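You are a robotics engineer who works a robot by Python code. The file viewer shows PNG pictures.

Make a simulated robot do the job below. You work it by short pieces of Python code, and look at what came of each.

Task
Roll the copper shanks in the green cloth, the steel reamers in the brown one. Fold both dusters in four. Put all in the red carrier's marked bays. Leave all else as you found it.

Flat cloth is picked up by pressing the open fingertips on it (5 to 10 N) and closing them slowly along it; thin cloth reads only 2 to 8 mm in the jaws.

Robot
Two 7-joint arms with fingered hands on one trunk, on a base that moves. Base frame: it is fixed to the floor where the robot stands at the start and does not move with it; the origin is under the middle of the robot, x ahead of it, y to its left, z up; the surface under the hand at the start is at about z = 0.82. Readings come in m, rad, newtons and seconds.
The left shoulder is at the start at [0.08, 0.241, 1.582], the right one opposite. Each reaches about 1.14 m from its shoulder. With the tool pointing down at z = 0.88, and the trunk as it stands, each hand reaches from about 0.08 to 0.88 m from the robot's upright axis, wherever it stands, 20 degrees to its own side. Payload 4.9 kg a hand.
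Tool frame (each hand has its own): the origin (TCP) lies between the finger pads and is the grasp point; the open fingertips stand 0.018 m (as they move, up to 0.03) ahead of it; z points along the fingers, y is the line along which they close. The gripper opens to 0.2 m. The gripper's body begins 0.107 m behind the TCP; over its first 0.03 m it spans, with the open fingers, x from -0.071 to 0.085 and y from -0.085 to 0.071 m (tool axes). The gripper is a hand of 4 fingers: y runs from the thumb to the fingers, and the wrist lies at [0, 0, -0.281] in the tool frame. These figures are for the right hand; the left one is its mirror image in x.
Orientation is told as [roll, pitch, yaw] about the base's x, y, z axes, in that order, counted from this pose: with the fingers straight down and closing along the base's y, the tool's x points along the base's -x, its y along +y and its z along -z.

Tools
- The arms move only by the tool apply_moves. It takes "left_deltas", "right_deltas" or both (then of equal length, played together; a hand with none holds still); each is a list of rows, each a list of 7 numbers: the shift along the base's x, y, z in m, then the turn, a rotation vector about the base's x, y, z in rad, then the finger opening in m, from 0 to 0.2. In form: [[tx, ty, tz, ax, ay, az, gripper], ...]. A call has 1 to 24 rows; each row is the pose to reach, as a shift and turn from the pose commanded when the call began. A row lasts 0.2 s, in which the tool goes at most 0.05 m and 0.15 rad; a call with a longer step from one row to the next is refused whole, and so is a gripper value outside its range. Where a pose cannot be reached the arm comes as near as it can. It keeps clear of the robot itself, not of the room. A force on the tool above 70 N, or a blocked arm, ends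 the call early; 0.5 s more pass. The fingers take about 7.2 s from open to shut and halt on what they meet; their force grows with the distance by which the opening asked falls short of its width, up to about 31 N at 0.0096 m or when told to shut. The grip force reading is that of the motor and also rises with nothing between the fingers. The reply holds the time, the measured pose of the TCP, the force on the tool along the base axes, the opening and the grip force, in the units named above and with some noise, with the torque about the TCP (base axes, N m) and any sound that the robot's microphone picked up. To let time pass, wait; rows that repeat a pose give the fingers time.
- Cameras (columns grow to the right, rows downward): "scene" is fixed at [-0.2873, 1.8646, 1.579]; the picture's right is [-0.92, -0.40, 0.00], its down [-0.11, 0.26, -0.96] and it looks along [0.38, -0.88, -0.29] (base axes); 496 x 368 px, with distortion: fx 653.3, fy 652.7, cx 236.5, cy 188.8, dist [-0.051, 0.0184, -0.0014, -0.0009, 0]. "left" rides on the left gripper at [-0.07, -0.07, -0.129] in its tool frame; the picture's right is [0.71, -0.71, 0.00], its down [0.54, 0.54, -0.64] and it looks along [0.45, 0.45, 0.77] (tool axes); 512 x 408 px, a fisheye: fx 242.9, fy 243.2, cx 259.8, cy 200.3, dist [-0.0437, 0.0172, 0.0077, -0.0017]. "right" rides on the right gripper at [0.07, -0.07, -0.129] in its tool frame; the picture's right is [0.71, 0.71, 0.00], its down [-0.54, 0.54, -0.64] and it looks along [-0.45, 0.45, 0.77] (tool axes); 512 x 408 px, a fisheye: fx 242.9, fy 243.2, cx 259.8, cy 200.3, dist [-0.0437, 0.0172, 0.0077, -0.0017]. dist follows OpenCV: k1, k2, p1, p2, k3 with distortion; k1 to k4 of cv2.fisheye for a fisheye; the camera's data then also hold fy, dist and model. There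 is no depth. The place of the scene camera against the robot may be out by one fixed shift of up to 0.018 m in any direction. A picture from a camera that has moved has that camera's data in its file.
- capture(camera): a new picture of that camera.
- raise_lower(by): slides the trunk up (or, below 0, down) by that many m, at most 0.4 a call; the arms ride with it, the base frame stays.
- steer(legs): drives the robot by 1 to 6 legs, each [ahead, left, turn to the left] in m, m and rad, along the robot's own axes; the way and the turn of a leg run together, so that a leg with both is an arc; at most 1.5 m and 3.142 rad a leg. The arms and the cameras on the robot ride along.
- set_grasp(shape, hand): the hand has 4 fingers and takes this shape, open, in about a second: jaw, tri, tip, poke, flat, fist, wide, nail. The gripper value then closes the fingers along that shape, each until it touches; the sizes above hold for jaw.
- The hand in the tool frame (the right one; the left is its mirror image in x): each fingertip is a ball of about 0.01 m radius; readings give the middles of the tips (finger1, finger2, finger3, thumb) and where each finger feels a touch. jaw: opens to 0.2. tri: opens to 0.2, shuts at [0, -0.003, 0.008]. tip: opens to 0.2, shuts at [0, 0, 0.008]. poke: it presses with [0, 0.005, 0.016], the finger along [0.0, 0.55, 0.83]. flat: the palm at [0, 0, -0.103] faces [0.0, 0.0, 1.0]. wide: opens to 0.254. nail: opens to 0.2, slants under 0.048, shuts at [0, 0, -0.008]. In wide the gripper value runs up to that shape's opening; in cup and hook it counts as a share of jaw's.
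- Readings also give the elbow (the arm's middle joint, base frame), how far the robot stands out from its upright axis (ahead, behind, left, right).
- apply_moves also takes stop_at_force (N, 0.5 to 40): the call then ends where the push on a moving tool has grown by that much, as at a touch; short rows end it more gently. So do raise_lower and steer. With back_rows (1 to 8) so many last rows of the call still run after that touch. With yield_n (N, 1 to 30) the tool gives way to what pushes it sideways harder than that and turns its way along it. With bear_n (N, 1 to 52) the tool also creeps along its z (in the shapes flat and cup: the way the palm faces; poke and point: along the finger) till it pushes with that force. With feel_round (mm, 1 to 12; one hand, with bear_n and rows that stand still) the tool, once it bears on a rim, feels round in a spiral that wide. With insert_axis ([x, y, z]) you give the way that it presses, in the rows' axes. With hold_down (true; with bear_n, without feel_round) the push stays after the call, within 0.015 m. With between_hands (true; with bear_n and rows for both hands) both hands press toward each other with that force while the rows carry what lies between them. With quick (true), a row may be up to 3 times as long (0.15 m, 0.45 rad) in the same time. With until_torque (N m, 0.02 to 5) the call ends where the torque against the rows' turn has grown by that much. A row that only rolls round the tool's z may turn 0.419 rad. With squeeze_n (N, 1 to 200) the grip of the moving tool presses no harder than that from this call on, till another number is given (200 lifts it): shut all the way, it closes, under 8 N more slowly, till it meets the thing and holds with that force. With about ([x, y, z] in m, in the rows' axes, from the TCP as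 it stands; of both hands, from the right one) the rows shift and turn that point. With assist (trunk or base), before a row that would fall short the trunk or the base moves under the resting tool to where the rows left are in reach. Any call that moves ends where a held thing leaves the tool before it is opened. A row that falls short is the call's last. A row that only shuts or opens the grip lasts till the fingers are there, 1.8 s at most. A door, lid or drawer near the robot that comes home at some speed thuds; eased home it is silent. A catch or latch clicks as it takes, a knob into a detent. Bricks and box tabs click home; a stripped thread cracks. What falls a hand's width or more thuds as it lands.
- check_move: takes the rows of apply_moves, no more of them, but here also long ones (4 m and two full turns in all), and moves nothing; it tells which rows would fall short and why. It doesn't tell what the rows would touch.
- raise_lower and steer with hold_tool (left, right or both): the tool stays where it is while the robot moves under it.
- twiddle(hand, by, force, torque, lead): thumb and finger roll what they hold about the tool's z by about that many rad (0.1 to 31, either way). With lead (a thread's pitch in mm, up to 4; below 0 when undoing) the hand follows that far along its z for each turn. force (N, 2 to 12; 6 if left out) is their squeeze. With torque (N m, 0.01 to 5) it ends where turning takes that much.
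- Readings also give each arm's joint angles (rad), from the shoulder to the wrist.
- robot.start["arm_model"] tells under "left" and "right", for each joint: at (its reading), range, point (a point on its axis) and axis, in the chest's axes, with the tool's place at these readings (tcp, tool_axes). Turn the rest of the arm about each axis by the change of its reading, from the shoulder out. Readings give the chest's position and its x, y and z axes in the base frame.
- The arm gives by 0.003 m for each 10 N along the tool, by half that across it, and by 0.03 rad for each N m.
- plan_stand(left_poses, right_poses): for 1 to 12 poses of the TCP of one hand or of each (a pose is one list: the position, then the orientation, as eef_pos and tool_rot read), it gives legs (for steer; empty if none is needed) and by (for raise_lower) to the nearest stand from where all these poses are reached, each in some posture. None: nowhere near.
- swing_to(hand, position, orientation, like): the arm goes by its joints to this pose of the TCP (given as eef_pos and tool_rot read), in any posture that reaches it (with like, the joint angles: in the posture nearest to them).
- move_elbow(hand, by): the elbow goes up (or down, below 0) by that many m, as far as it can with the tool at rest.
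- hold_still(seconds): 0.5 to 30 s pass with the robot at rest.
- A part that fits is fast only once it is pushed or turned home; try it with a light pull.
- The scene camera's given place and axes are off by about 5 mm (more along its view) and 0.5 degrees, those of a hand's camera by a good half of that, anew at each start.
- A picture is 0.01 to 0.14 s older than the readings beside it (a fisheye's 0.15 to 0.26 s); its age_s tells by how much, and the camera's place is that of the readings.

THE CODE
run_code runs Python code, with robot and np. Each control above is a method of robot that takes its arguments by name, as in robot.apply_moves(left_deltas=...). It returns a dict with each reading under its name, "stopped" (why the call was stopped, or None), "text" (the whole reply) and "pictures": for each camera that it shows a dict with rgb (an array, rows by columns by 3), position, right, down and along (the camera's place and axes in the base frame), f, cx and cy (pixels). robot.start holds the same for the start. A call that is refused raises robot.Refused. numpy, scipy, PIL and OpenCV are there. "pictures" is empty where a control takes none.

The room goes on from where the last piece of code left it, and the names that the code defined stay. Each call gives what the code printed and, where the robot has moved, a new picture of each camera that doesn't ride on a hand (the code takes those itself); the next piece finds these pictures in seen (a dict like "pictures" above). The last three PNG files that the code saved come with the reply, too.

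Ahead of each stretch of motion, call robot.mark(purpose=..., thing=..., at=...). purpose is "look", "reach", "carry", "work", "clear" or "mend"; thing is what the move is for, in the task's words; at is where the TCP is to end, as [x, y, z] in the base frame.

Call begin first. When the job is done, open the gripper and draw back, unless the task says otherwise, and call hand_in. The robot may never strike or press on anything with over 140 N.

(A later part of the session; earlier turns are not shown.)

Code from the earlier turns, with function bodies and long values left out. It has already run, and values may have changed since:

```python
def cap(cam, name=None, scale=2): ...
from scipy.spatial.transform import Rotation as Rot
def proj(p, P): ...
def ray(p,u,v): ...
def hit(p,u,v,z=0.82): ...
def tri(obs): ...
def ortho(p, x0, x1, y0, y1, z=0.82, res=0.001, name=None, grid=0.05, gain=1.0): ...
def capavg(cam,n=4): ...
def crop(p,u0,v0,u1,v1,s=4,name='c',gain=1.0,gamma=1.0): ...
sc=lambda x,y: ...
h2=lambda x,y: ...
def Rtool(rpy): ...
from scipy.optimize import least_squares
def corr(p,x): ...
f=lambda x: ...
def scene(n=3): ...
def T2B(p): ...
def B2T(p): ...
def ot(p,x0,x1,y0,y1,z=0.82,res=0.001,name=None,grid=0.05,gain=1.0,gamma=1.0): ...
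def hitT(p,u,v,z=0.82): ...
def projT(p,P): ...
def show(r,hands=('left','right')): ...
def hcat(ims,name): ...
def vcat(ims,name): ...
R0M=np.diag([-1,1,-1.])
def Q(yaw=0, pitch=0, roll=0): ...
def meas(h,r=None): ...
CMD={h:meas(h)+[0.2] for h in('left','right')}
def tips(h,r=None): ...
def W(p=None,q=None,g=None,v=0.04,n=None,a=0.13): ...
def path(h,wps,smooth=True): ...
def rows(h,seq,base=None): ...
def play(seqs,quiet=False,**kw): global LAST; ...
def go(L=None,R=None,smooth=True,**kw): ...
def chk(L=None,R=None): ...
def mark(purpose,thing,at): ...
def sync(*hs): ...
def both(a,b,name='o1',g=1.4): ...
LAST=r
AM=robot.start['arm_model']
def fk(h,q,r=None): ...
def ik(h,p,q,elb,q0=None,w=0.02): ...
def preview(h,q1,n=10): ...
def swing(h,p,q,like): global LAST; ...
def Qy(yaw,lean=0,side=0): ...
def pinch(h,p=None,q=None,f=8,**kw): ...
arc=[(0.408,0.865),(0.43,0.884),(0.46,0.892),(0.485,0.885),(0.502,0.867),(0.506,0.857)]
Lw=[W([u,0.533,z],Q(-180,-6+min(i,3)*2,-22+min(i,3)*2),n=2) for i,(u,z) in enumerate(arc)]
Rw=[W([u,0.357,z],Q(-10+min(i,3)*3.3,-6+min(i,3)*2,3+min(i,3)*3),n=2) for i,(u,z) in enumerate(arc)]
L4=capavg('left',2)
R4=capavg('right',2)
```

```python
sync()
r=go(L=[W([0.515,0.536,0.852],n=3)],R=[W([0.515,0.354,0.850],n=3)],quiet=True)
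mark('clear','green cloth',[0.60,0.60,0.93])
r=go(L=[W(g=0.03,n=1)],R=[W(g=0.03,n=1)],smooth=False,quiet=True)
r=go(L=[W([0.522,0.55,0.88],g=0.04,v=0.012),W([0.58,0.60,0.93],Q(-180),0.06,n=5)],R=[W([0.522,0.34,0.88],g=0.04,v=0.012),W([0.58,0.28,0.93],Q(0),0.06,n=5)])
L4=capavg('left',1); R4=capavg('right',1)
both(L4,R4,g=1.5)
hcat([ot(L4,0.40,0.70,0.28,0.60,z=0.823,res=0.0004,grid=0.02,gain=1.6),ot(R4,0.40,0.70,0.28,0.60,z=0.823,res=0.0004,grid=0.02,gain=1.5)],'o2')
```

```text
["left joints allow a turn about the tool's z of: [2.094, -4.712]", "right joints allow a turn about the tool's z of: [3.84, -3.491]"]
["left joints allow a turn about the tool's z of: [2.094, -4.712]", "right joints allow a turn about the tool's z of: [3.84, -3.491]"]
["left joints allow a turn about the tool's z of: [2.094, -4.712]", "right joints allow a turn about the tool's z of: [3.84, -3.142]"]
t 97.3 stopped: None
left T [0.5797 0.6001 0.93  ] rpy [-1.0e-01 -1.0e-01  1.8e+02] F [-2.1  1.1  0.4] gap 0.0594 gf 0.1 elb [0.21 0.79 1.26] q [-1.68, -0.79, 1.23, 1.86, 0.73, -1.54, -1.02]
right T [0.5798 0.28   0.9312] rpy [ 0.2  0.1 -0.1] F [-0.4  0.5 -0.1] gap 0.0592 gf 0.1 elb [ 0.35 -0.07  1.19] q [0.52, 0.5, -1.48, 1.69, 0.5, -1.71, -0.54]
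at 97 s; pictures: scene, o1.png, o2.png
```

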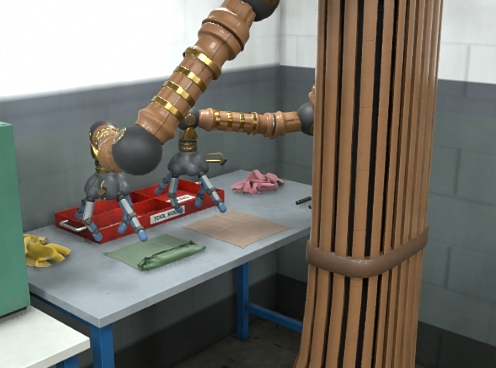

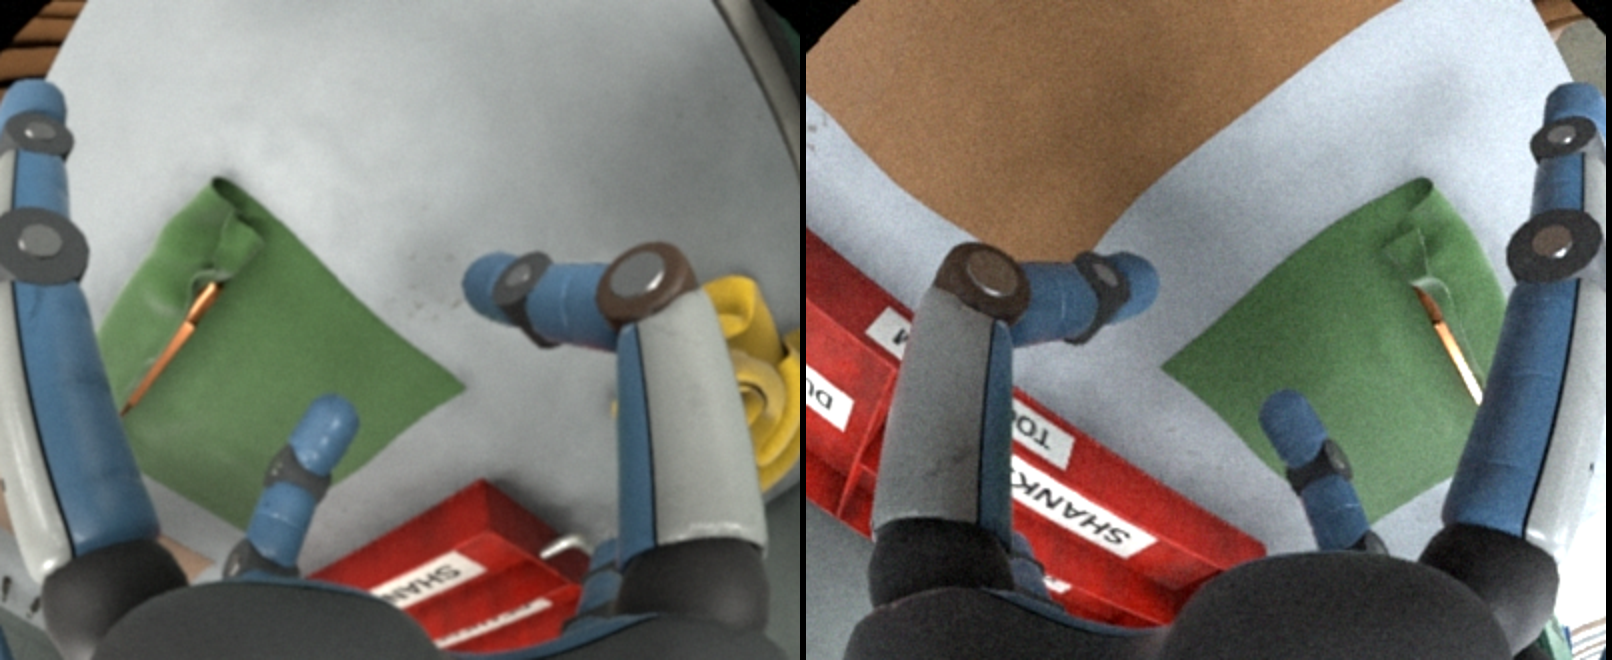

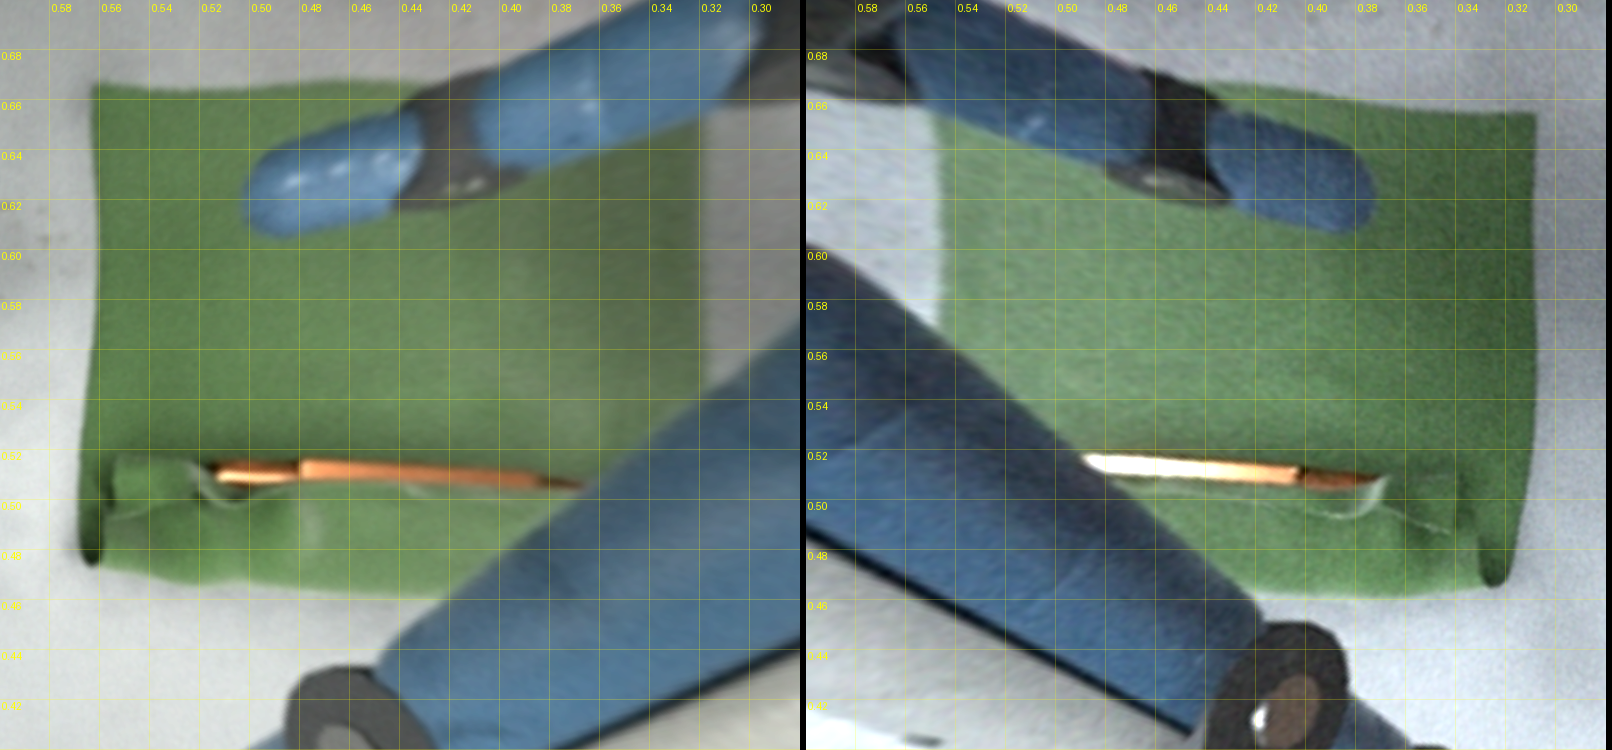

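```python
def shape(h,s):
    global LAST
    r=robot.set_grasp(shape=s,hand=h); LAST=r; CMD[h][2]=0.2; return r
mark('reach','green cloth',[0.655,0.535,0.84])
shape('left','jaw'); shape('right','jaw'); sync()
r=go(L=[W([0.64,0.56,0.90],Q(-180),0.09,n=18),W([0.655,0.535,0.846],g=0.03,n=12)],R=[W([0.63,0.30,0.90],Q(0),0.09,n=18),W([0.645,0.32,0.862],g=0.03,n=12)],squeeze_n=20)
print(tips('left').round(4))
L4=capavg('left',1)
r=pinch('left',[0.655,0.535,0.8425],f=10)
L5=capavg('left',1); R4=capavg('right',1)
both(L4,L5,g=1.7)
ot(R4,0.56,0.72,0.26,0.56,z=0.822,res=0.0004,grid=0.02,gain=1.5,name='o2')
```

```text
["left joints allow a turn about the tool's z of: [1.92, -4.363]", "right joints allow a turn about the tool's z of: [3.84, -2.967]"]
!! off left [-0.0166  0.0258  0.0524]
!! off right [-0.0138 -0.019   0.0341]
['left hand out of reach, approached as far as the arm can: row 4 (row 4: joint 1 at its end (1 is at the shoulder); short by 0.005 m and 0.0 rad)', "left joints allow a turn about the tool's z of: [1.745, -4.189]", "right joints allow a turn about the tool's z of: [3.84, -2.793]"]
t 104.5 stopped: None
left T [0.6384 0.5608 0.8984] rpy [  0.3   0.  180. ] F [-1.3  0.4 -1.5] gap 0.0832 gf 0.0 elb [0.24 0.68 1.19] q [-1.84, -0.51, 1.54, 1.67, 0.52, -1.63, -1.22]
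right T [0.6312 0.301  0.8961] rpy [-0.3 -0.1 -0.1] F [-0.3 -0.2  1.4] gap 0.0847 gf 0.2 elb [ 0.39 -0.04  1.21] q [0.33, 0.57, -1.37, 1.46, 0.55, -1.58, -0.56]
[[0.5894 0.5609 0.8913]
 [0.6388 0.512  0.8897]
 [0.6874 0.5607 0.8913]
 [0.6381 0.611  0.8894]]
["left joints allow a turn about the tool's z of: [1.745, -4.363]"]
pressed [0.638  0.5607 0.891 ] [0.3 1.3 0.6] [[0.6382, 0.5399, 0.8841], [0.6378, 0.5823, 0.8837]] None
["left joints allow a turn about the tool's z of: [1.745, -4.363]"]
t 108.1 stopped: None
left T [0.6382 0.561  0.8846] rpy [  0.3   0.  180. ] F [-1.5  0.9  0.6] gap 0.0 gf 3.1 elb [0.24 0.68 1.19] q [-1.84, -0.51, 1.53, 1.64, 0.51, -1.6, -1.22]
[[0.6266, 0.5609, 0.8758], [0.6373, 0.5495, 0.8742], [0.6491, 0.5616, 0.875], [0.638, 0.5716, 0.8747]] None
at 108 s; pictures: scene, o1.png, o2.png
```

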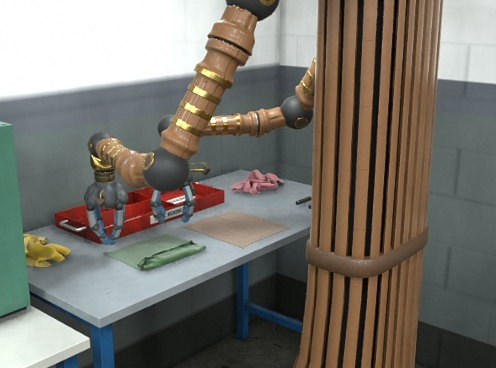

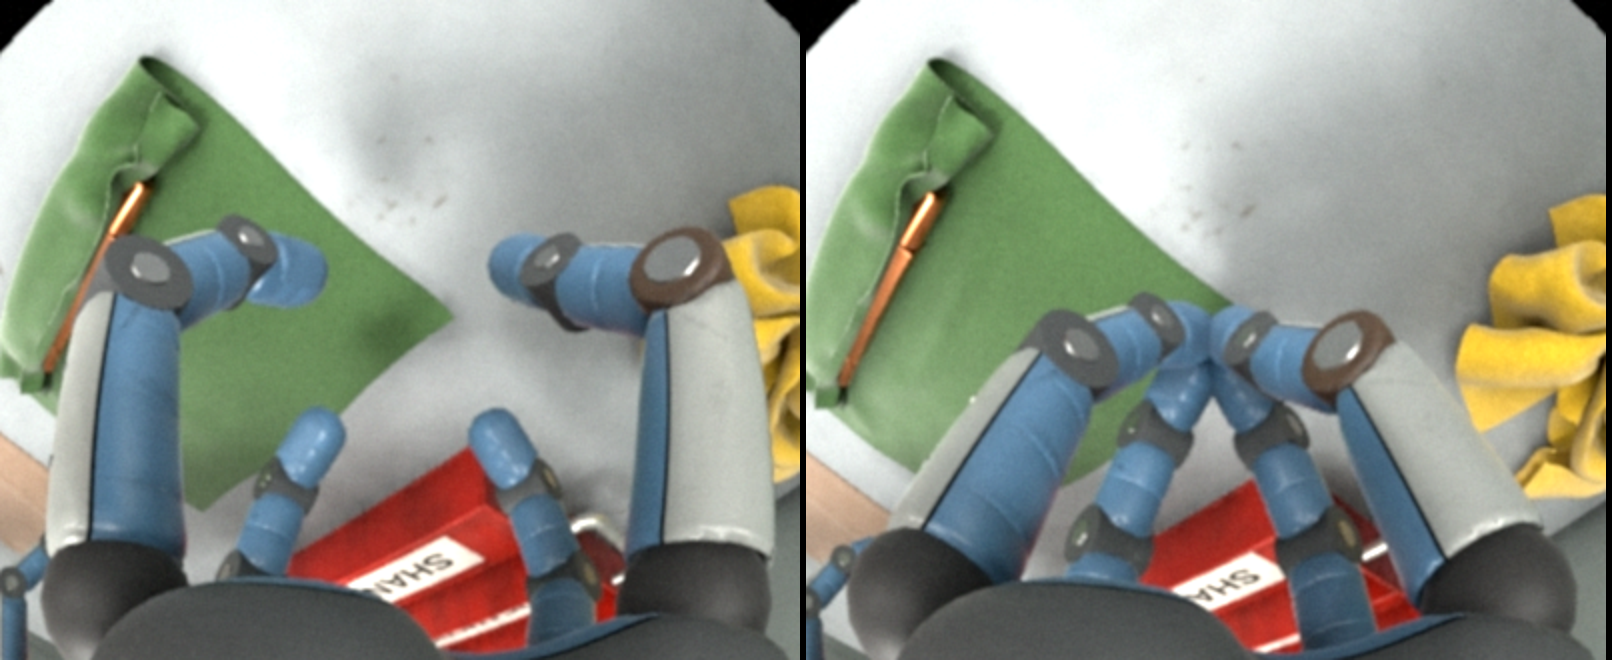

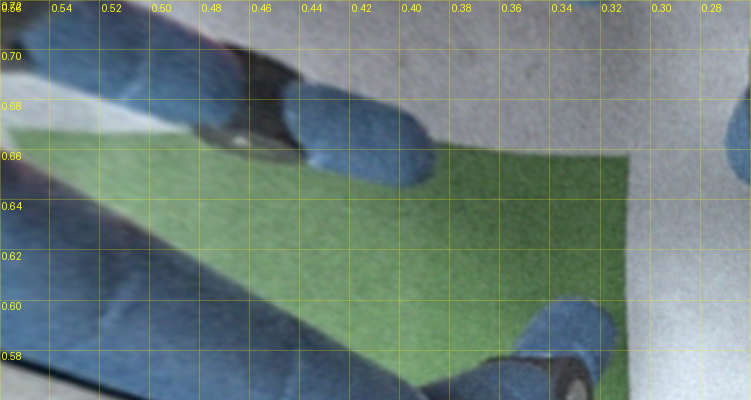

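```python
class Halt(Exception): pass
def play(seqs,quiet=False,soft=False,**kw):
    global LAST
    n=max(len(s) for s in seqs.values())
    seqs={h:s+[s[-1]]*(n-len(s)) for h,s in seqs.items()}
    k=int(np.ceil(n/24)); cuts=[round(n*i/k) for i in range(k+1)]
    for a,b in zip(cuts,cuts[1:]):
        r=robot.apply_moves(**{h+'_deltas':rows(h,s[a:b]) for h,s in seqs.items()},**kw); LAST=r
        extra=[l for l in r['text'].split('\n') if not l.startswith(('clock','left_','right_','trunk travel','robot x','stands out','chest','left joints allow','right joints allow'))]
        short=any('out of reach' in l or 'short' in l for l in extra)
        for h,s in seqs.items():
            CMD[h]=list(s[b-1]); m=meas(h)
            if r['stopped'] or short or 'bear_n' in kw or 'yield_n' in kw: CMD[h]=m+[s[b-1][2]]
            elif np.linalg.norm(m[0]-CMD[h][0])>0.003: print('!! off',h,(m[0]-CMD[h][0]).round(4))
        if extra: print(extra)
        if r['stopped'] or short:
            if soft: break
            show(r,list(seqs)); raise Halt('stopped or short')
    if not quiet: show(r,list(seqs))
    return r
def chk(L=None,R=None):
    d={}
    for h,w in(('left',L),('right',R)):
        if w: d[h]=path(h,w,False)
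    n=max(len(s) for s in d.values()); d={h:s+[s[-1]]*(n-len(s)) for h,s in d.items()}
    idx=sorted(set(np.linspace(0,n-1,min(n,24)).round().astype(int)))
    r=robot.check_move(**{h+'_deltas':rows(h,[s[i] for i in idx]) for h,s in d.items()})
    t=[l for l in r['text'].split('\n') if 'fingertips' not in l]; print(t)
    return t[0].startswith('every row')
def cgo(L=None,R=None,**kw):
    if not chk(L,R): raise Halt('check failed')
    return go(L,R,**kw)
def preview(h,q1,n=8):
    q0=np.array(LAST[h+'_joint angles']); ft=np.array(LAST[h+'_fingertips'])
    for t in np.linspace(0,1,n+1):
        P,q,pts=fk(h,q0+(q1-q0)*t); T=P+ft@(q.as_matrix()@R0M).T
        print(round(t,2),P.round(3),'low',T[:,2].min().round(3),'elb',pts[3].round(2))
sync(); CMD['right'][2]=0.085
x,ep,er,el=ik('left',np.array([0.65,0.545,0.89]),Q(-180),np.array([0.25,0.75,1.2]),q0=[1.1,0.5,-1.5,1.6,0.5,-1.6,-1.2]); print(x.round(2),ep); preview('left',x)
```

```text
[ 1.18  0.64 -1.67  1.6   0.64 -1.55 -1.08] 1.6675140187347206e-05
0.0 [0.635 0.564 0.886] low 0.876 elb [0.24 0.69 1.19]
0.12 [0.502 0.473 0.805] low 0.793 elb [0.16 0.64 1.15]
0.25 [0.447 0.336 0.796] low 0.784 elb [0.13 0.56 1.14]
0.38 [0.474 0.214 0.841] low 0.828 elb [0.15 0.5  1.13]
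0.5 [0.551 0.151 0.909] low 0.895 elb [0.21 0.47 1.14]
0.62 [0.638 0.161 0.965] low 0.951 elb [0.27 0.48 1.15]
0.75 [0.702 0.238 0.983] low 0.97 elb [0.32 0.54 1.17]
0.88 [0.717 0.372 0.955] low 0.943 elb [0.32 0.62 1.19]
1.0 [0.65  0.545 0.89 ] low 0.88 elb [0.28 0.72 1.22]
at 108 s; pictures: none, as the robot has not moved
```

```python
mark('mend','green cloth',[0.655,0.535,0.846])
r=robot.move_elbow(hand='left',by=0.14); LAST=r; show(r,['left']); sync()
mark('reach','green cloth',[0.655,0.535,0.846])
r=cgo(L=[W([0.655,0.535,0.846],Q(-180),0.03,n=8)],R=[W([0.645,0.32,0.862],g=0.03,n=11)],squeeze_n=20)
print(tips('left').round(4))
```

```text
t 108.9 stopped: None
left T [0.638  0.5607 0.8843] rpy [  0.3   0.  180. ] F [ 0.   0.3 -0.6] gap 0.0 gf 3.0 elb [0.23 0.67 1.18] q [-1.84, -0.47, 1.56, 1.64, 0.48, -1.62, -1.26]
['left hand would fall short: row 1, 2, 3, 4, 5, 6, 7, 8, 9, 10, 11 (row 1: joint 1 at its end (1 is at the shoulder); short by 0.006 m and 0.0 rad; another posture of the arm reaches the last pose; with assist the robot looks for a place from which the rows are in reach)']
Traceback (most recent call last):
  File "code34", line 5, in <module>
    r=cgo(L=[W([0.655,0.535,0.846],Q(-180),0.03,n=8)],R=[W([0.645,0.32,0.862],g=0.03,n=11)],squeeze_n=20)
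  File "code33", line 32, in cgo
    if not chk(L,R): raise Halt('check failed')
                     ^^^^^^^^^^^^^^^^^^^^^^^^^^
Halt: check failed
at 109 s; pictures: scene
```

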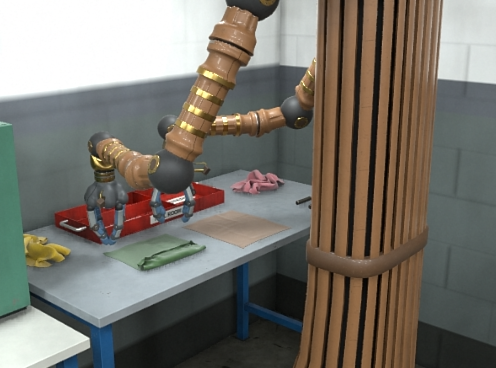

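```python
print(LAST['text'][-400:])
def ikq(h,p,q,j,val,q0):
    lo,hi=np.array(AM[h]['range']).T
    def f(x):
        P,qq,pts=fk(h,x); return np.r_[(P-p)*10,(qq*q.inv()).as_rotvec()*3,(x[j]-val)*0.1]
    s=least_squares(f,np.clip(q0,lo+0.06,hi-0.06),bounds=(lo+0.02,hi-0.02))
    P,qq,pts=fk(h,s.x); return s.x,np.linalg.norm(P-p),pts[3]
q0=np.array(LAST['left_joint angles'])
for p in([0.638,0.56,0.885],[0.655,0.535,0.846]):
  for v in(-0.3,-0.5,-0.7,-0.9,-1.1,-1.3):
    x,e,el=ikq('left',np.array(p),Q(-180),1,v,q0); print(p,x.round(2),round(e,4),el.round(2))
```

```text
, 0.0082], [0.0, -0.0519, 0.0074]]
right_joint angles: [0.328, 0.574, -1.368, 1.456, 0.555, -1.583, -0.559]
right_elbow: [0.359, -0.153, 1.209]
trunk travel left (down, up): [-0.598, 0.242]
robot x, y, heading: [0.1302, 0.2176, -0.309]
stands out: [0.67, 0.3, 0.51, 0.37]
chest position: [0.1376, 0.2166, 1.5803]
chest axes: [[0.9524, -0.305, -0.0038], [0.305, 0.9524, -0.0013], [0.004, 0.0001, 1.0]]
[0.638, 0.56, 0.885] [-1.85 -0.45  1.58  1.64  0.45 -1.64 -1.27] 0.0038 [0.23 0.67 1.18]
[0.638, 0.56, 0.885] [-1.85 -0.46  1.57  1.64  0.46 -1.63 -1.26] 0.0038 [0.23 0.67 1.18]
[0.638, 0.56, 0.885] [-1.85 -0.47  1.56  1.64  0.47 -1.62 -1.25] 0.0038 [0.24 0.67 1.18]
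[0.638, 0.56, 0.885] [-1.85 -0.48  1.55  1.64  0.48 -1.62 -1.24] 0.0038 [0.24 0.68 1.18]
[0.638, 0.56, 0.885] [-1.85 -0.49  1.54  1.64  0.49 -1.61 -1.23] 0.0039 [0.24 0.68 1.18]
[0.638, 0.56, 0.885] [-1.85 -0.5   1.53  1.64  0.5  -1.61 -1.22] 0.004 [0.24 0.69 1.19]
[0.655, 0.535, 0.846] [-1.85 -0.38  1.57  1.58  0.38 -1.53 -1.29] 0.0171 [0.23 0.64 1.16]
[0.655, 0.535, 0.846] [-1.85 -0.39  1.57  1.58  0.38 -1.53 -1.29] 0.0171 [0.23 0.64 1.16]
[0.655, 0.535, 0.846] [-1.85 -0.39  1.57  1.58  0.39 -1.53 -1.29] 0.0171 [0.23 0.64 1.16]
[0.655, 0.535, 0.846] [-1.85 -0.39  1.56  1.58  0.39 -1.53 -1.28] 0.0171 [0.23 0.64 1.17]
[0.655, 0.535, 0.846] [-1.85 -0.39  1.56  1.58  0.39 -1.53 -1.28] 0.0171 [0.23 0.65 1.17]
[0.655, 0.535, 0.846] [-1.85 -0.4   1.56  1.58  0.39 -1.53 -1.28] 0.0171 [0.23 0.65 1.17]
at 109 s; pictures: none, as the robot has not moved
```

```python
for ub in(0.56,0.52):
    chk(L=[W([ub,0.55,0.92]),W([0.655,0.535,0.87])])
best=[]
ft=np.array(LAST['left_fingertips'])
def dev(h,qa,qb):
    Ps=np.array([fk(h,qa+(qb-qa)*t)[0] for t in np.linspace(0,1,11)])
    return np.linalg.norm(np.diff(Ps,axis=0),axis=1).sum(),Ps[:,2].min(),Ps.min(0).round(2),Ps.max(0).round(2)
for pa in([0.56,0.56,0.93],[0.53,0.56,0.93]):
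  for q2a in(-0.45,-0.3,-0.1):
    qa,ea,_=ikq('left',np.array(pa),Q(-180),1,q2a,q0)
    for q1b in(0.0,0.4,0.8):
      qb,eb,elb=ikq('left',np.array([0.60,0.55,0.92]),Q(-180),0,q1b,[q1b,0.2,-q1b,1.7,0.1,-1.7,-1.3])
      print(pa,qa.round(2),round(ea,3),qb[:3].round(2),dev('left',qa,qb))
```

```text
['left hand would fall short: row 6 (row 6: joint 1 at its end (1 is at the shoulder); short by 0.027 m and 0.0 rad; another posture of the arm reaches the last pose; with assist the robot looks for a place from which the rows are in reach)']
['left hand would fall short: row 8 (row 8: joint 1 at its end (1 is at the shoulder); short by 0.026 m and 0.0 rad; another posture of the arm reaches the last pose; with assist the robot looks for a place from which the rows are in reach)']
[0.56, 0.56, 0.93] [-1.5  -0.45  1.29  1.91  0.44 -1.77 -1.24] 0.0 [0.   0.04 0.13] (np.float64(0.25442758699130047), np.float64(0.8672180726603111), array([0.49, 0.5 , 0.87]), array([0.6 , 0.56, 0.93]))
[0.56, 0.56, 0.93] [-1.5  -0.45  1.29  1.91  0.44 -1.77 -1.24] 0.0 [ 0.4   0.04 -0.28] (np.float64(0.33170794335370496), np.float64(0.8581604520488105), array([0.47, 0.47, 0.86]), array([0.6 , 0.56, 0.93]))
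[0.56, 0.56, 0.93] [-1.5  -0.45  1.29  1.91  0.44 -1.77 -1.24] 0.0 [ 0.8   0.05 -0.7 ] (np.float64(0.4108243129328921), np.float64(0.8514692360498574), array([0.45, 0.44, 0.85]), array([0.6 , 0.56, 0.93]))
[0.56, 0.56, 0.93] [-1.39 -0.3   1.3   1.91  0.3  -1.83 -1.4 ] 0.0 [0.   0.04 0.13] (np.float64(0.17209604945540743), np.float64(0.8867433280506456), array([0.52, 0.51, 0.89]), array([0.6 , 0.56, 0.93]))
[0.56, 0.56, 0.93] [-1.39 -0.3   1.3   1.91  0.3  -1.83 -1.4 ] 0.0 [ 0.4   0.04 -0.28] (np.float64(0.22254092031282383), np.float64(0.8807038138813099), array([0.51, 0.49, 0.88]), array([0.6 , 0.56, 0.93]))
[0.56, 0.56, 0.93] [-1.39 -0.3   1.3   1.91  0.3  -1.83 -1.4 ] 0.0 [ 0.8   0.05 -0.7 ] (np.float64(0.2750623364831589), np.float64(0.8763563070937496), array([0.5 , 0.47, 0.88]), array([0.6 , 0.56, 0.93]))
[0.56, 0.56, 0.93] [-0.99 -0.1   1.07  1.91  0.09 -1.87 -1.63] 0.0 [0.   0.04 0.13] (np.float64(0.06606918242013975), np.float64(0.9150891156753499), array([0.56, 0.54, 0.92]), array([0.6 , 0.56, 0.93]))
[0.56, 0.56, 0.93] [-0.99 -0.1   1.07  1.91  0.09 -1.87 -1.63] 0.0 [ 0.4   0.04 -0.28] (np.float64(0.08164228223857083), np.float64(0.914179835539537), array([0.56, 0.53, 0.91]), array([0.6 , 0.56, 0.93]))
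[0.56, 0.56, 0.93] [-0.99 -0.1   1.07  1.91  0.09 -1.87 -1.63] 0.0 [ 0.8   0.05 -0.7 ] (np.float64(0.10070596427760695), np.float64(0.9146951535296587), array([0.56, 0.52, 0.91]), array([0.6 , 0.56, 0.93]))
[0.53, 0.56, 0.93] [-1.34 -0.45  1.15  1.98  0.41 -1.77 -1.25] 0.0 [0.   0.04 0.13] (np.float64(0.22826607789612818), np.float64(0.8763257864883821), array([0.49, 0.5 , 0.88]), array([0.6 , 0.56, 0.93]))
[0.53, 0.56, 0.93] [-1.34 -0.45  1.15  1.98  0.41 -1.77 -1.25] 0.0 [ 0.4   0.04 -0.28] (np.float64(0.3021768407205002), np.float64(0.868399207150964), array([0.47, 0.47, 0.87]), array([0.6 , 0.56, 0.93]))
[0.53, 0.56, 0.93] [-1.34 -0.45  1.15  1.98  0.41 -1.77 -1.25] 0.0 [ 0.8   0.05 -0.7 ] (np.float64(0.37892025881431435), np.float64(0.8630605451497849), array([0.45, 0.44, 0.86]), array([0.6 , 0.56, 0.93]))
[0.53, 0.56, 0.93] [-1.14 -0.3   1.08  1.98  0.27 -1.83 -1.42] 0.0 [0.   0.04 0.13] (np.float64(0.1512445980996823), np.float64(0.896090487015276), array([0.52, 0.52, 0.9 ]), array([0.6 , 0.56, 0.93]))
[0.53, 0.56, 0.93] [-1.14 -0.3   1.08  1.98  0.27 -1.83 -1.42] 0.0 [ 0.4   0.04 -0.28] (np.float64(0.19777874032794868), np.float64(0.8912283825618488), array([0.5 , 0.5 , 0.89]), array([0.6 , 0.56, 0.93]))
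[0.53, 0.56, 0.93] [-1.14 -0.3   1.08  1.98  0.27 -1.83 -1.42] 0.0 [ 0.8   0.05 -0.7 ] (np.float64(0.24777972328818884), np.float64(0.8883021108014567), array([0.5 , 0.47, 0.89]), array([0.6 , 0.56, 0.93]))
[0.53, 0.56, 0.93] [ 0.17 -0.11  0.    1.98 -0.01 -1.88 -1.74] 0.0 [0.   0.04 0.13] (np.float64(0.07197667202909193), np.float64(0.9199999999904025), array([0.53, 0.55, 0.92]), array([0.6 , 0.56, 0.93]))
[0.53, 0.56, 0.93] [ 0.17 -0.11  0.    1.98 -0.01 -1.88 -1.74] 0.0 [ 0.4   0.04 -0.28] (np.float64(0.07249331562039436), np.float64(0.9199999999843226), array([0.53, 0.55, 0.92]), array([0.6 , 0.56, 0.93]))
[0.53, 0.56, 0.93] [ 0.17 -0.11  0.    1.98 -0.01 -1.88 -1.74] 0.0 [ 0.8   0.05 -0.7 ] (np.float64(0.07928676565701287), np.float64(0.919999999989351), array([0.53, 0.54, 0.92]), array([0.6 , 0.56, 0.93]))
at 109 s; pictures: scene
```

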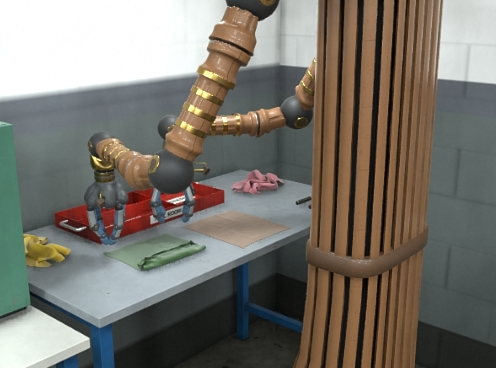

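```python
mark('mend','green cloth',[0.62,0.55,0.92])
r=cgo(L=[W([0.56,0.56,0.935],Q(-180),0.03,n=6)])
r=robot.move_elbow(hand='left',by=-0.1); LAST=r; show(r,['left']); sync()
qb,eb,elb=ikq('left',np.array([0.63,0.55,0.91]),Q(-180),0,0.6,[0.6,0.2,-0.6,1.7,0.1,-1.7,-1.3])
d=dev('left',np.array(LAST['left_joint angles']),qb); print(qb.round(2),d)
if d[1]>0.885:
    r=swing('left',[0.63,0.55,0.91],Q(-180),qb)
    mark('reach','green cloth',[0.655,0.535,0.846])
    r=cgo(L=[W([0.655,0.535,0.846],Q(-180),0.03,n=8)],R=[W([0.645,0.32,0.862],g=0.03,n=11)],squeeze_n=20)
    print(tips('left').round(4))
```

```text
['every row is in reach']
t 110.6 stopped: None
left T [0.5596 0.5595 0.9358] rpy [0.0e+00 1.0e-01 1.8e+02] F [-0.  -0.3 -0.7] gap 0.031 gf 0.1 elb [0.16 0.68 1.18] q [-1.48, -0.48, 1.26, 1.94, 0.46, -1.76, -1.22]
t 111.8 stopped: None
left T [0.56   0.559  0.9357] rpy [ 2.0e-01 -1.0e-01  1.8e+02] F [-0.3  1.7  0.6] gap 0.031 gf 0.0 elb [0.15 0.58 1.14] q [-1.24, -0.22, 1.24, 1.94, 0.22, -1.86, -1.5]
[ 0.6   0.11 -0.53  1.7   0.05 -1.81 -1.63] (np.float64(0.22581824405740752), np.float64(0.8927065187759452), array([0.53, 0.48, 0.89]), array([0.63, 0.56, 0.94]))
t 118.6 stopped: None
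left T [0.6302 0.5501 0.9096] rpy [ 1.000e-01 -2.000e-01  1.801e+02] F [ 0.2  0.4 -0.3] gap 0.031 gf 0.0 elb [0.22 0.51 1.14] q [0.52, 0.09, -0.42, 1.72, 0.04, -1.8, -1.66]
['every row is in reach']
t 121.2 stopped: None
left T [0.6557 0.5348 0.8457] rpy [ -0.2   0.  180.1] F [-1.1 -0.   0.2] gap 0.031 gf 0.1 elb [0.24 0.52 1.14] q [0.53, 0.15, -0.51, 1.51, 0.07, -1.63, -1.59]
right T [0.6457 0.3199 0.862 ] rpy [-0.3  0.  -0.1] F [-0.6  0.4  1.1] gap 0.0302 gf 0.2 elb [ 0.4  -0.01  1.22] q [0.21, 0.6, -1.32, 1.3, 0.57, -1.48, -0.57]
[[0.6295 0.5348 0.8377]
 [0.6552 0.5109 0.8382]
 [0.6801 0.5344 0.8374]
 [0.6556 0.5597 0.8379]]
at 121 s; pictures: scene
```

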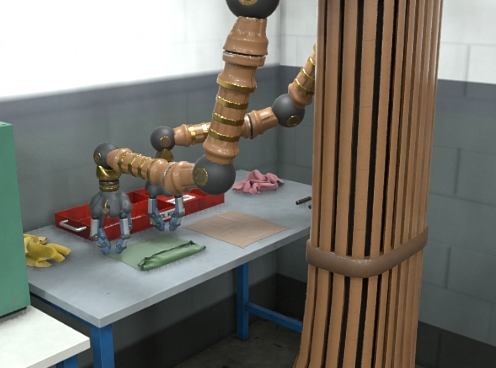

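```python
sync()
L4=capavg('left',1)
r=pinch('left',[0.655,0.535,0.8425],f=10)
L5=capavg('left',1); R4=capavg('right',1)
both(L4,L5,g=1.7)
ot(R4,0.56,0.72,0.26,0.56,z=0.822,res=0.0004,grid=0.02,gain=1.5,name='o2')
```

```text
pressed [0.6552 0.5349 0.84  ] [-2.2  1.2 11. ] [[0.6547, 0.5111, 0.8324], [0.655, 0.5591, 0.8327]] None
t 125.0 stopped: None
left T [0.6562 0.5351 0.8401] rpy [-1.000e-01  3.000e-01  1.801e+02] F [ 0.  -2.1 11.8] gap 0.0029 gf 20.0 elb [0.24 0.52 1.14] q [0.53, 0.15, -0.51, 1.49, 0.07, -1.61, -1.59]
[[0.6466, 0.5364, 0.8351], [0.654, 0.5239, 0.8319], [0.6659, 0.5354, 0.8311], [0.6562, 0.5456, 0.8322]] None
at 125 s; pictures: scene, o1.png, o2.png
```

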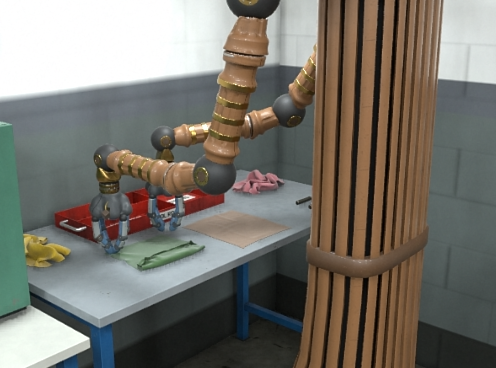

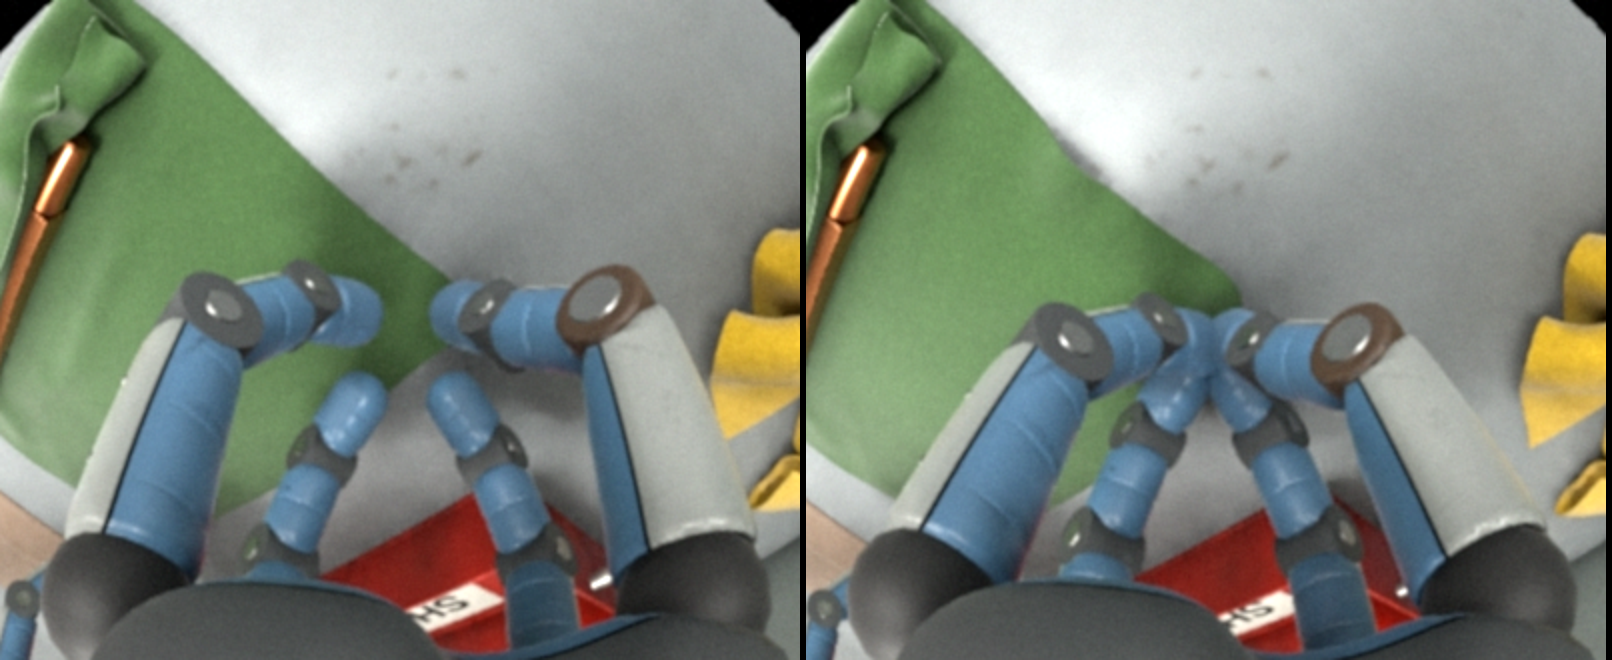

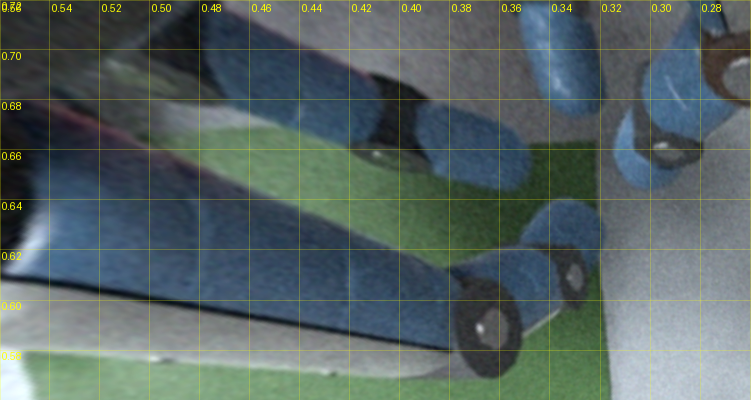

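```python
sync()
mark('reach','green cloth',[0.653,0.349,0.842])
r=cgo(L=[W([0.654,0.533,0.852],Q(-180,0,-5),n=3),W([0.651,0.524,0.86],Q(-180,0,-20),n=3)],R=[W(n=2),W([0.652,0.345,0.855],n=3),W([0.653,0.349,0.846],n=2)])
L5=capavg('left',1); R4=capavg('right',1)
both(L5,R4,g=1.7)
ot(R4,0.56,0.72,0.26,0.56,z=0.822,res=0.0004,grid=0.02,gain=1.5,name='o2')
```

```text
['every row is in reach']
!! off left [-0.0017  0.0005 -0.0049]
t 126.7 stopped: None
left T [0.6493 0.5245 0.8551] rpy [ 20.    0.  179.7] F [-2.6  0.1 -0.6] gap 0.0029 gf 19.8 elb [0.24 0.54 1.15] q [0.6, 0.16, -0.4, 1.46, 0.41, -1.68, -1.75]
right T [0.6538 0.3494 0.8455] rpy [-0.3  0.  -0.1] F [-0.5 -0.1  0.8] gap 0.0302 gf 0.1 elb [0.42 0.02 1.23] q [0.08, 0.64, -1.27, 1.16, 0.61, -1.41, -0.56]
at 127 s; pictures: scene, o1.png, o2.png
```

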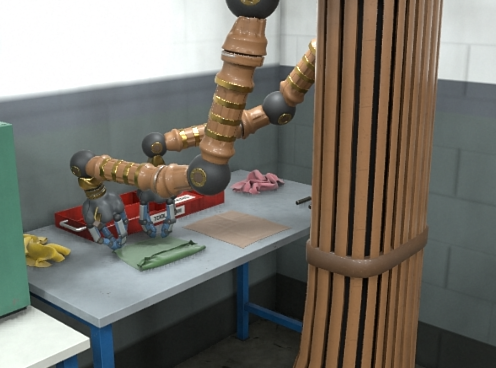

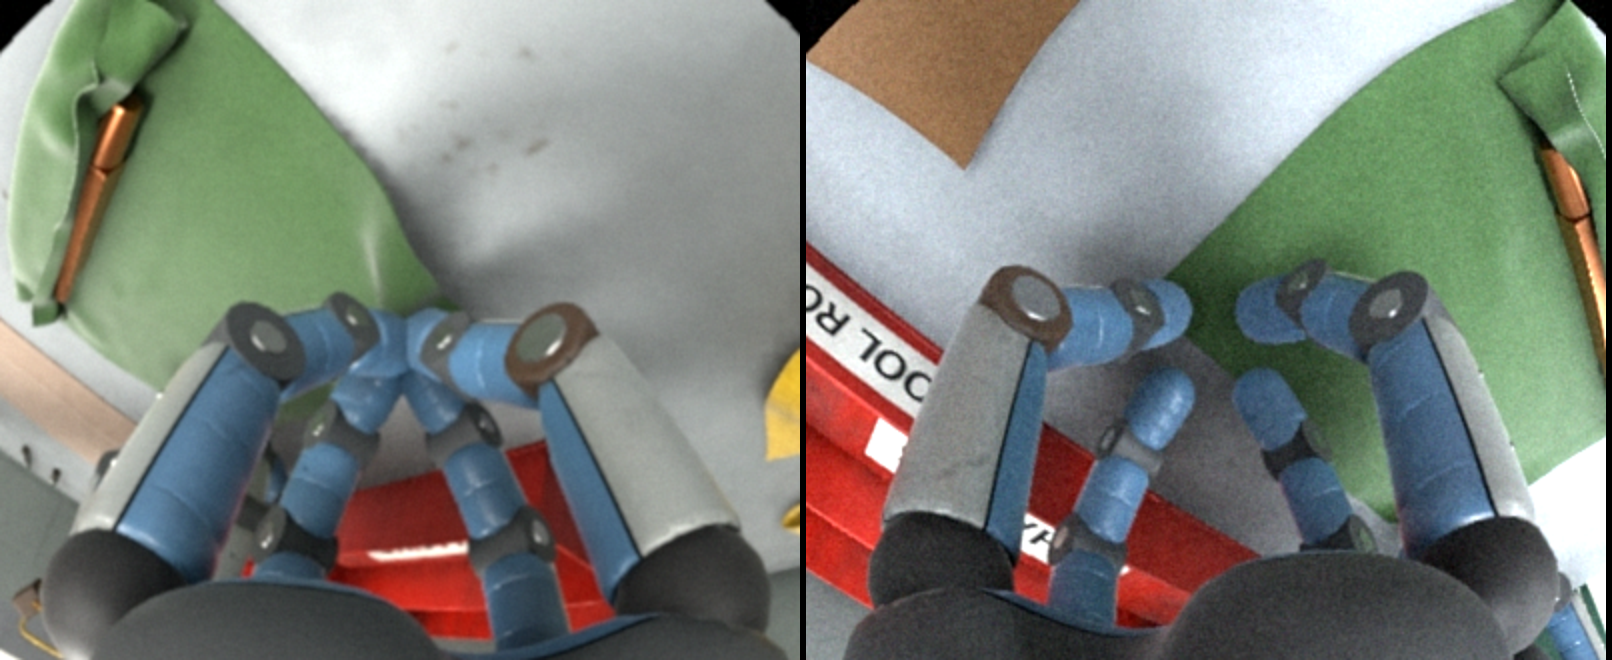

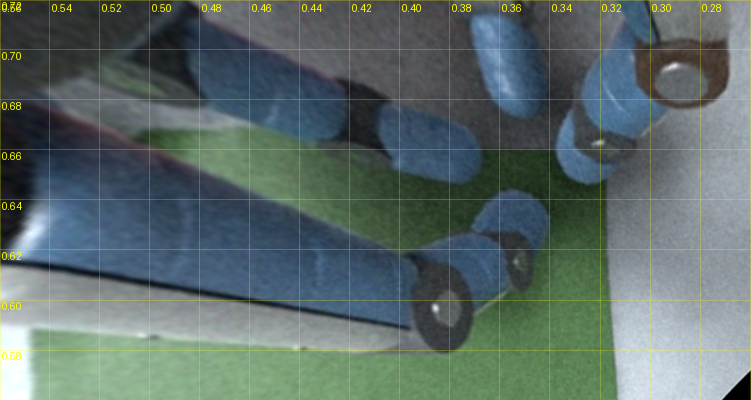

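```python
def pinch(h,p=None,q=None,f=10,**kw):
    k='L' if h=='left' else 'R'
    r=go(**{k:[W(p,q),W(n=4)]},bear_n=f,smooth=False,quiet=True)
    F=B2T(r[h+'_wrist_force']); print('pressed',meas(h)[0].round(4),F.round(1),r.get(h+'_touch'))
    if F[2]<0.5*f: raise Halt('no contact')
    r=go(**{k:[W(g=0.0),W(n=1)]},bear_n=f,smooth=False,**kw)
    CMD[h][0]=CMD[h][0]-[0,0,0.00042*B2T(r[h+'_wrist_force'])[2]]
    return r
sync()
r=pinch('right',[0.650,0.346,0.8425])
def arcpts(c,rad,a0,a1,n): return [(c[0]+rad*np.cos(a),c[1]+rad*np.sin(a)) for a in np.radians(np.linspace(a0,a1,n))]
arc=arcpts((0.515,0.829),0.132,20,90,5)+arcpts((0.515,0.847),0.114,108,144,3)
Lw=[W([u+0.002,0.527,z],Q(-180,0,-16),v=0.02) for u,z in arc]
Rw=[W([u-0.002,0.349,z],Q(0,0,min(12,4*i+3)),v=0.02) for i,(u,z) in enumerate(arc)]
for a,b in zip(Lw,Rw): a['n']=b['n']=2; a['v']=b['v']=0.04
mark('work','green cloth',[0.425,0.527,0.914])
r=cgo(Lw,Rw)
L5=capavg('left',1); R4=capavg('right',1)
both(L5,R4,g=1.6)
```

```text
pressed [0.6506 0.3459 0.8399] [-0.1  1.1 11.5] None
['stopped in row 1 (left hand): the held thing left the tool; the commanded pose is now the measured one']
t 130.3 stopped: stopped in row 1 (left hand): the held thing left the tool; the commanded pose is now the measured one
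right T [0.6523 0.3467 0.8436] rpy [-0.2 -0.1 -0.1] F [-0.8  1.   6.3] gap 0.0 gf 3.5 elb [0.41 0.02 1.22] q [0.09, 0.63, -1.28, 1.17, 0.6, -1.41, -0.56]
Traceback (most recent call last):
  File "code40", line 11, in <module>
    r=pinch('right',[0.650,0.346,0.8425])
  File "code40", line 7, in pinch
    r=go(**{k:[W(g=0.0),W(n=1)]},bear_n=f,smooth=False,**kw)
  File "code8", line 51, in go
    return play({h:path(h,w,smooth) for h,w in(('left',L),('right',R)) if w},**kw)
  File "code33", line 19, in play
    show(r,list(seqs)); raise Halt('stopped or short')
                        ^^^^^^^^^^^^^^^^^^^^^^^^^^^^^^
Halt: stopped or short
at 130 s; pictures: scene
```

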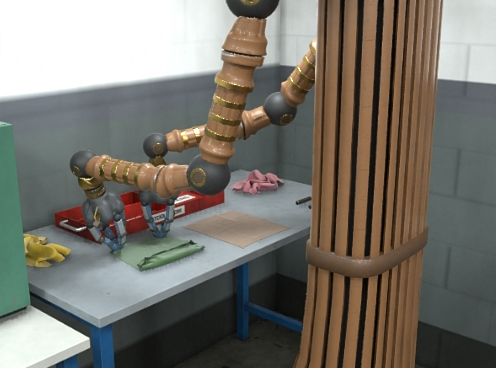

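```python
show(LAST); print(tips('left').round(4),tips('right').round(4))
L5=capavg('left',2); R4=capavg('right',2); S4=scene(4)
both(L5,R4,g=1.7)
crop(S4,90,205,220,285,7,'o2')
```

```text
t 130.3 stopped: stopped in row 1 (left hand): the held thing left the tool; the commanded pose is now the measured one
left T [0.6495 0.5247 0.8552] rpy [ 1.990e+01 -1.000e-01  1.796e+02] F [-1.8 -0.5  0.4] gap 0.0 gf 0.0 elb [0.24 0.54 1.15] q [0.6, 0.17, -0.4, 1.46, 0.41, -1.68, -1.75]
right T [0.6523 0.3467 0.8436] rpy [-0.2 -0.1 -0.1] F [-0.8  1.   6.3] gap 0.0 gf 3.5 elb [0.41 0.02 1.22] q [0.09, 0.63, -1.28, 1.17, 0.6, -1.41, -0.56]
[[0.6375 0.521  0.8463]
 [0.6485 0.5084 0.8469]
 [0.659  0.5206 0.8424]
 [0.6495 0.5309 0.8406]] [[0.6405 0.346  0.833 ]
 [0.6531 0.3545 0.8335]
 [0.6669 0.3465 0.8344]
 [0.6518 0.3336 0.8343]]
at 131 s; pictures: o1.png, o2.png
```

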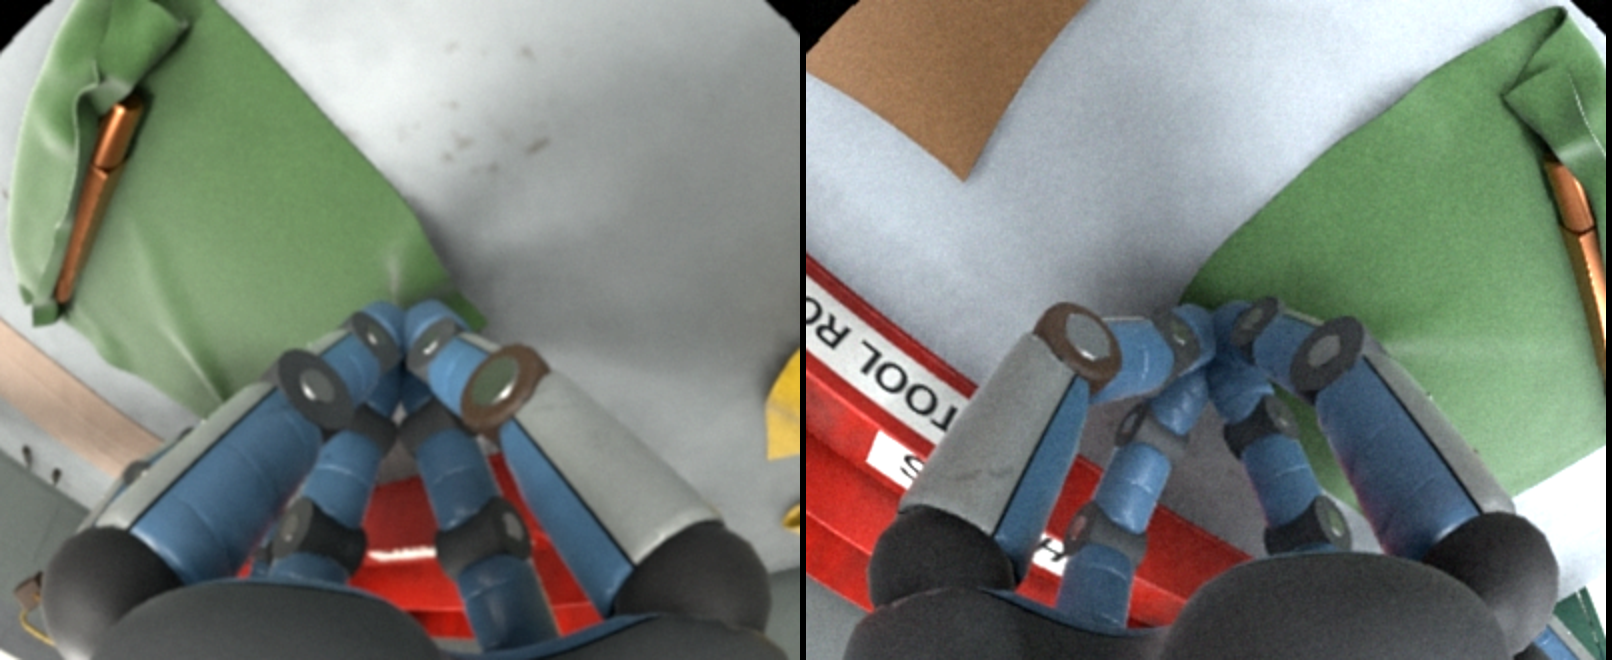

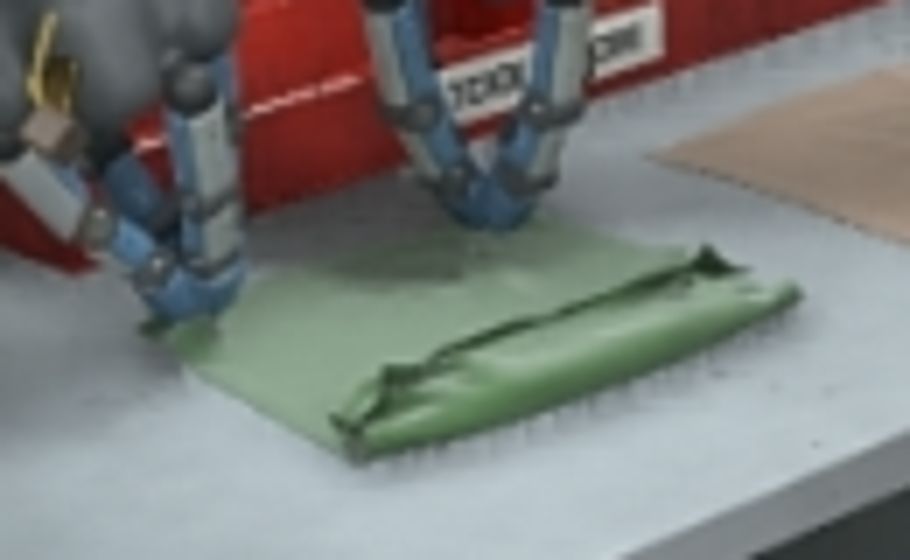

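```python
sync(); CMD['left'][2]=0.0; CMD['right'][2]=0.0
mark('work','green cloth',[0.641,0.525,0.874])
r=go(L=[W([0.643,0.524,0.872],Q(-180,0,-18),n=4)],R=[W([0.645,0.350,0.87],Q(0,0,3),n=4)],soft=True)
L5=capavg('left',1); R4=capavg('right',1); S4=scene(3)
both(L5,R4,g=1.7)
crop(S4,90,205,220,285,7,'o2')
```

```text
!! off right [-0.0006 -0.0012 -0.0027]
t 132.1 stopped: None
left T [0.6428 0.5237 0.8719] rpy [ 18.3   0.  180.2] F [-1.2 -0.7  0.4] gap 0.0 gf 2.8 elb [0.23 0.53 1.14] q [0.6, 0.14, -0.41, 1.54, 0.37, -1.71, -1.72]
right T [0.6444 0.3488 0.8673] rpy [ 2.8 -0.2 -0.2] F [-1.4 -0.1 -1.6] gap 0.0 gf 19.5 elb [0.4  0.   1.22] q [0.17, 0.59, -1.28, 1.29, 0.59, -1.45, -0.56]
at 133 s; pictures: scene, o1.png, o2.png
```

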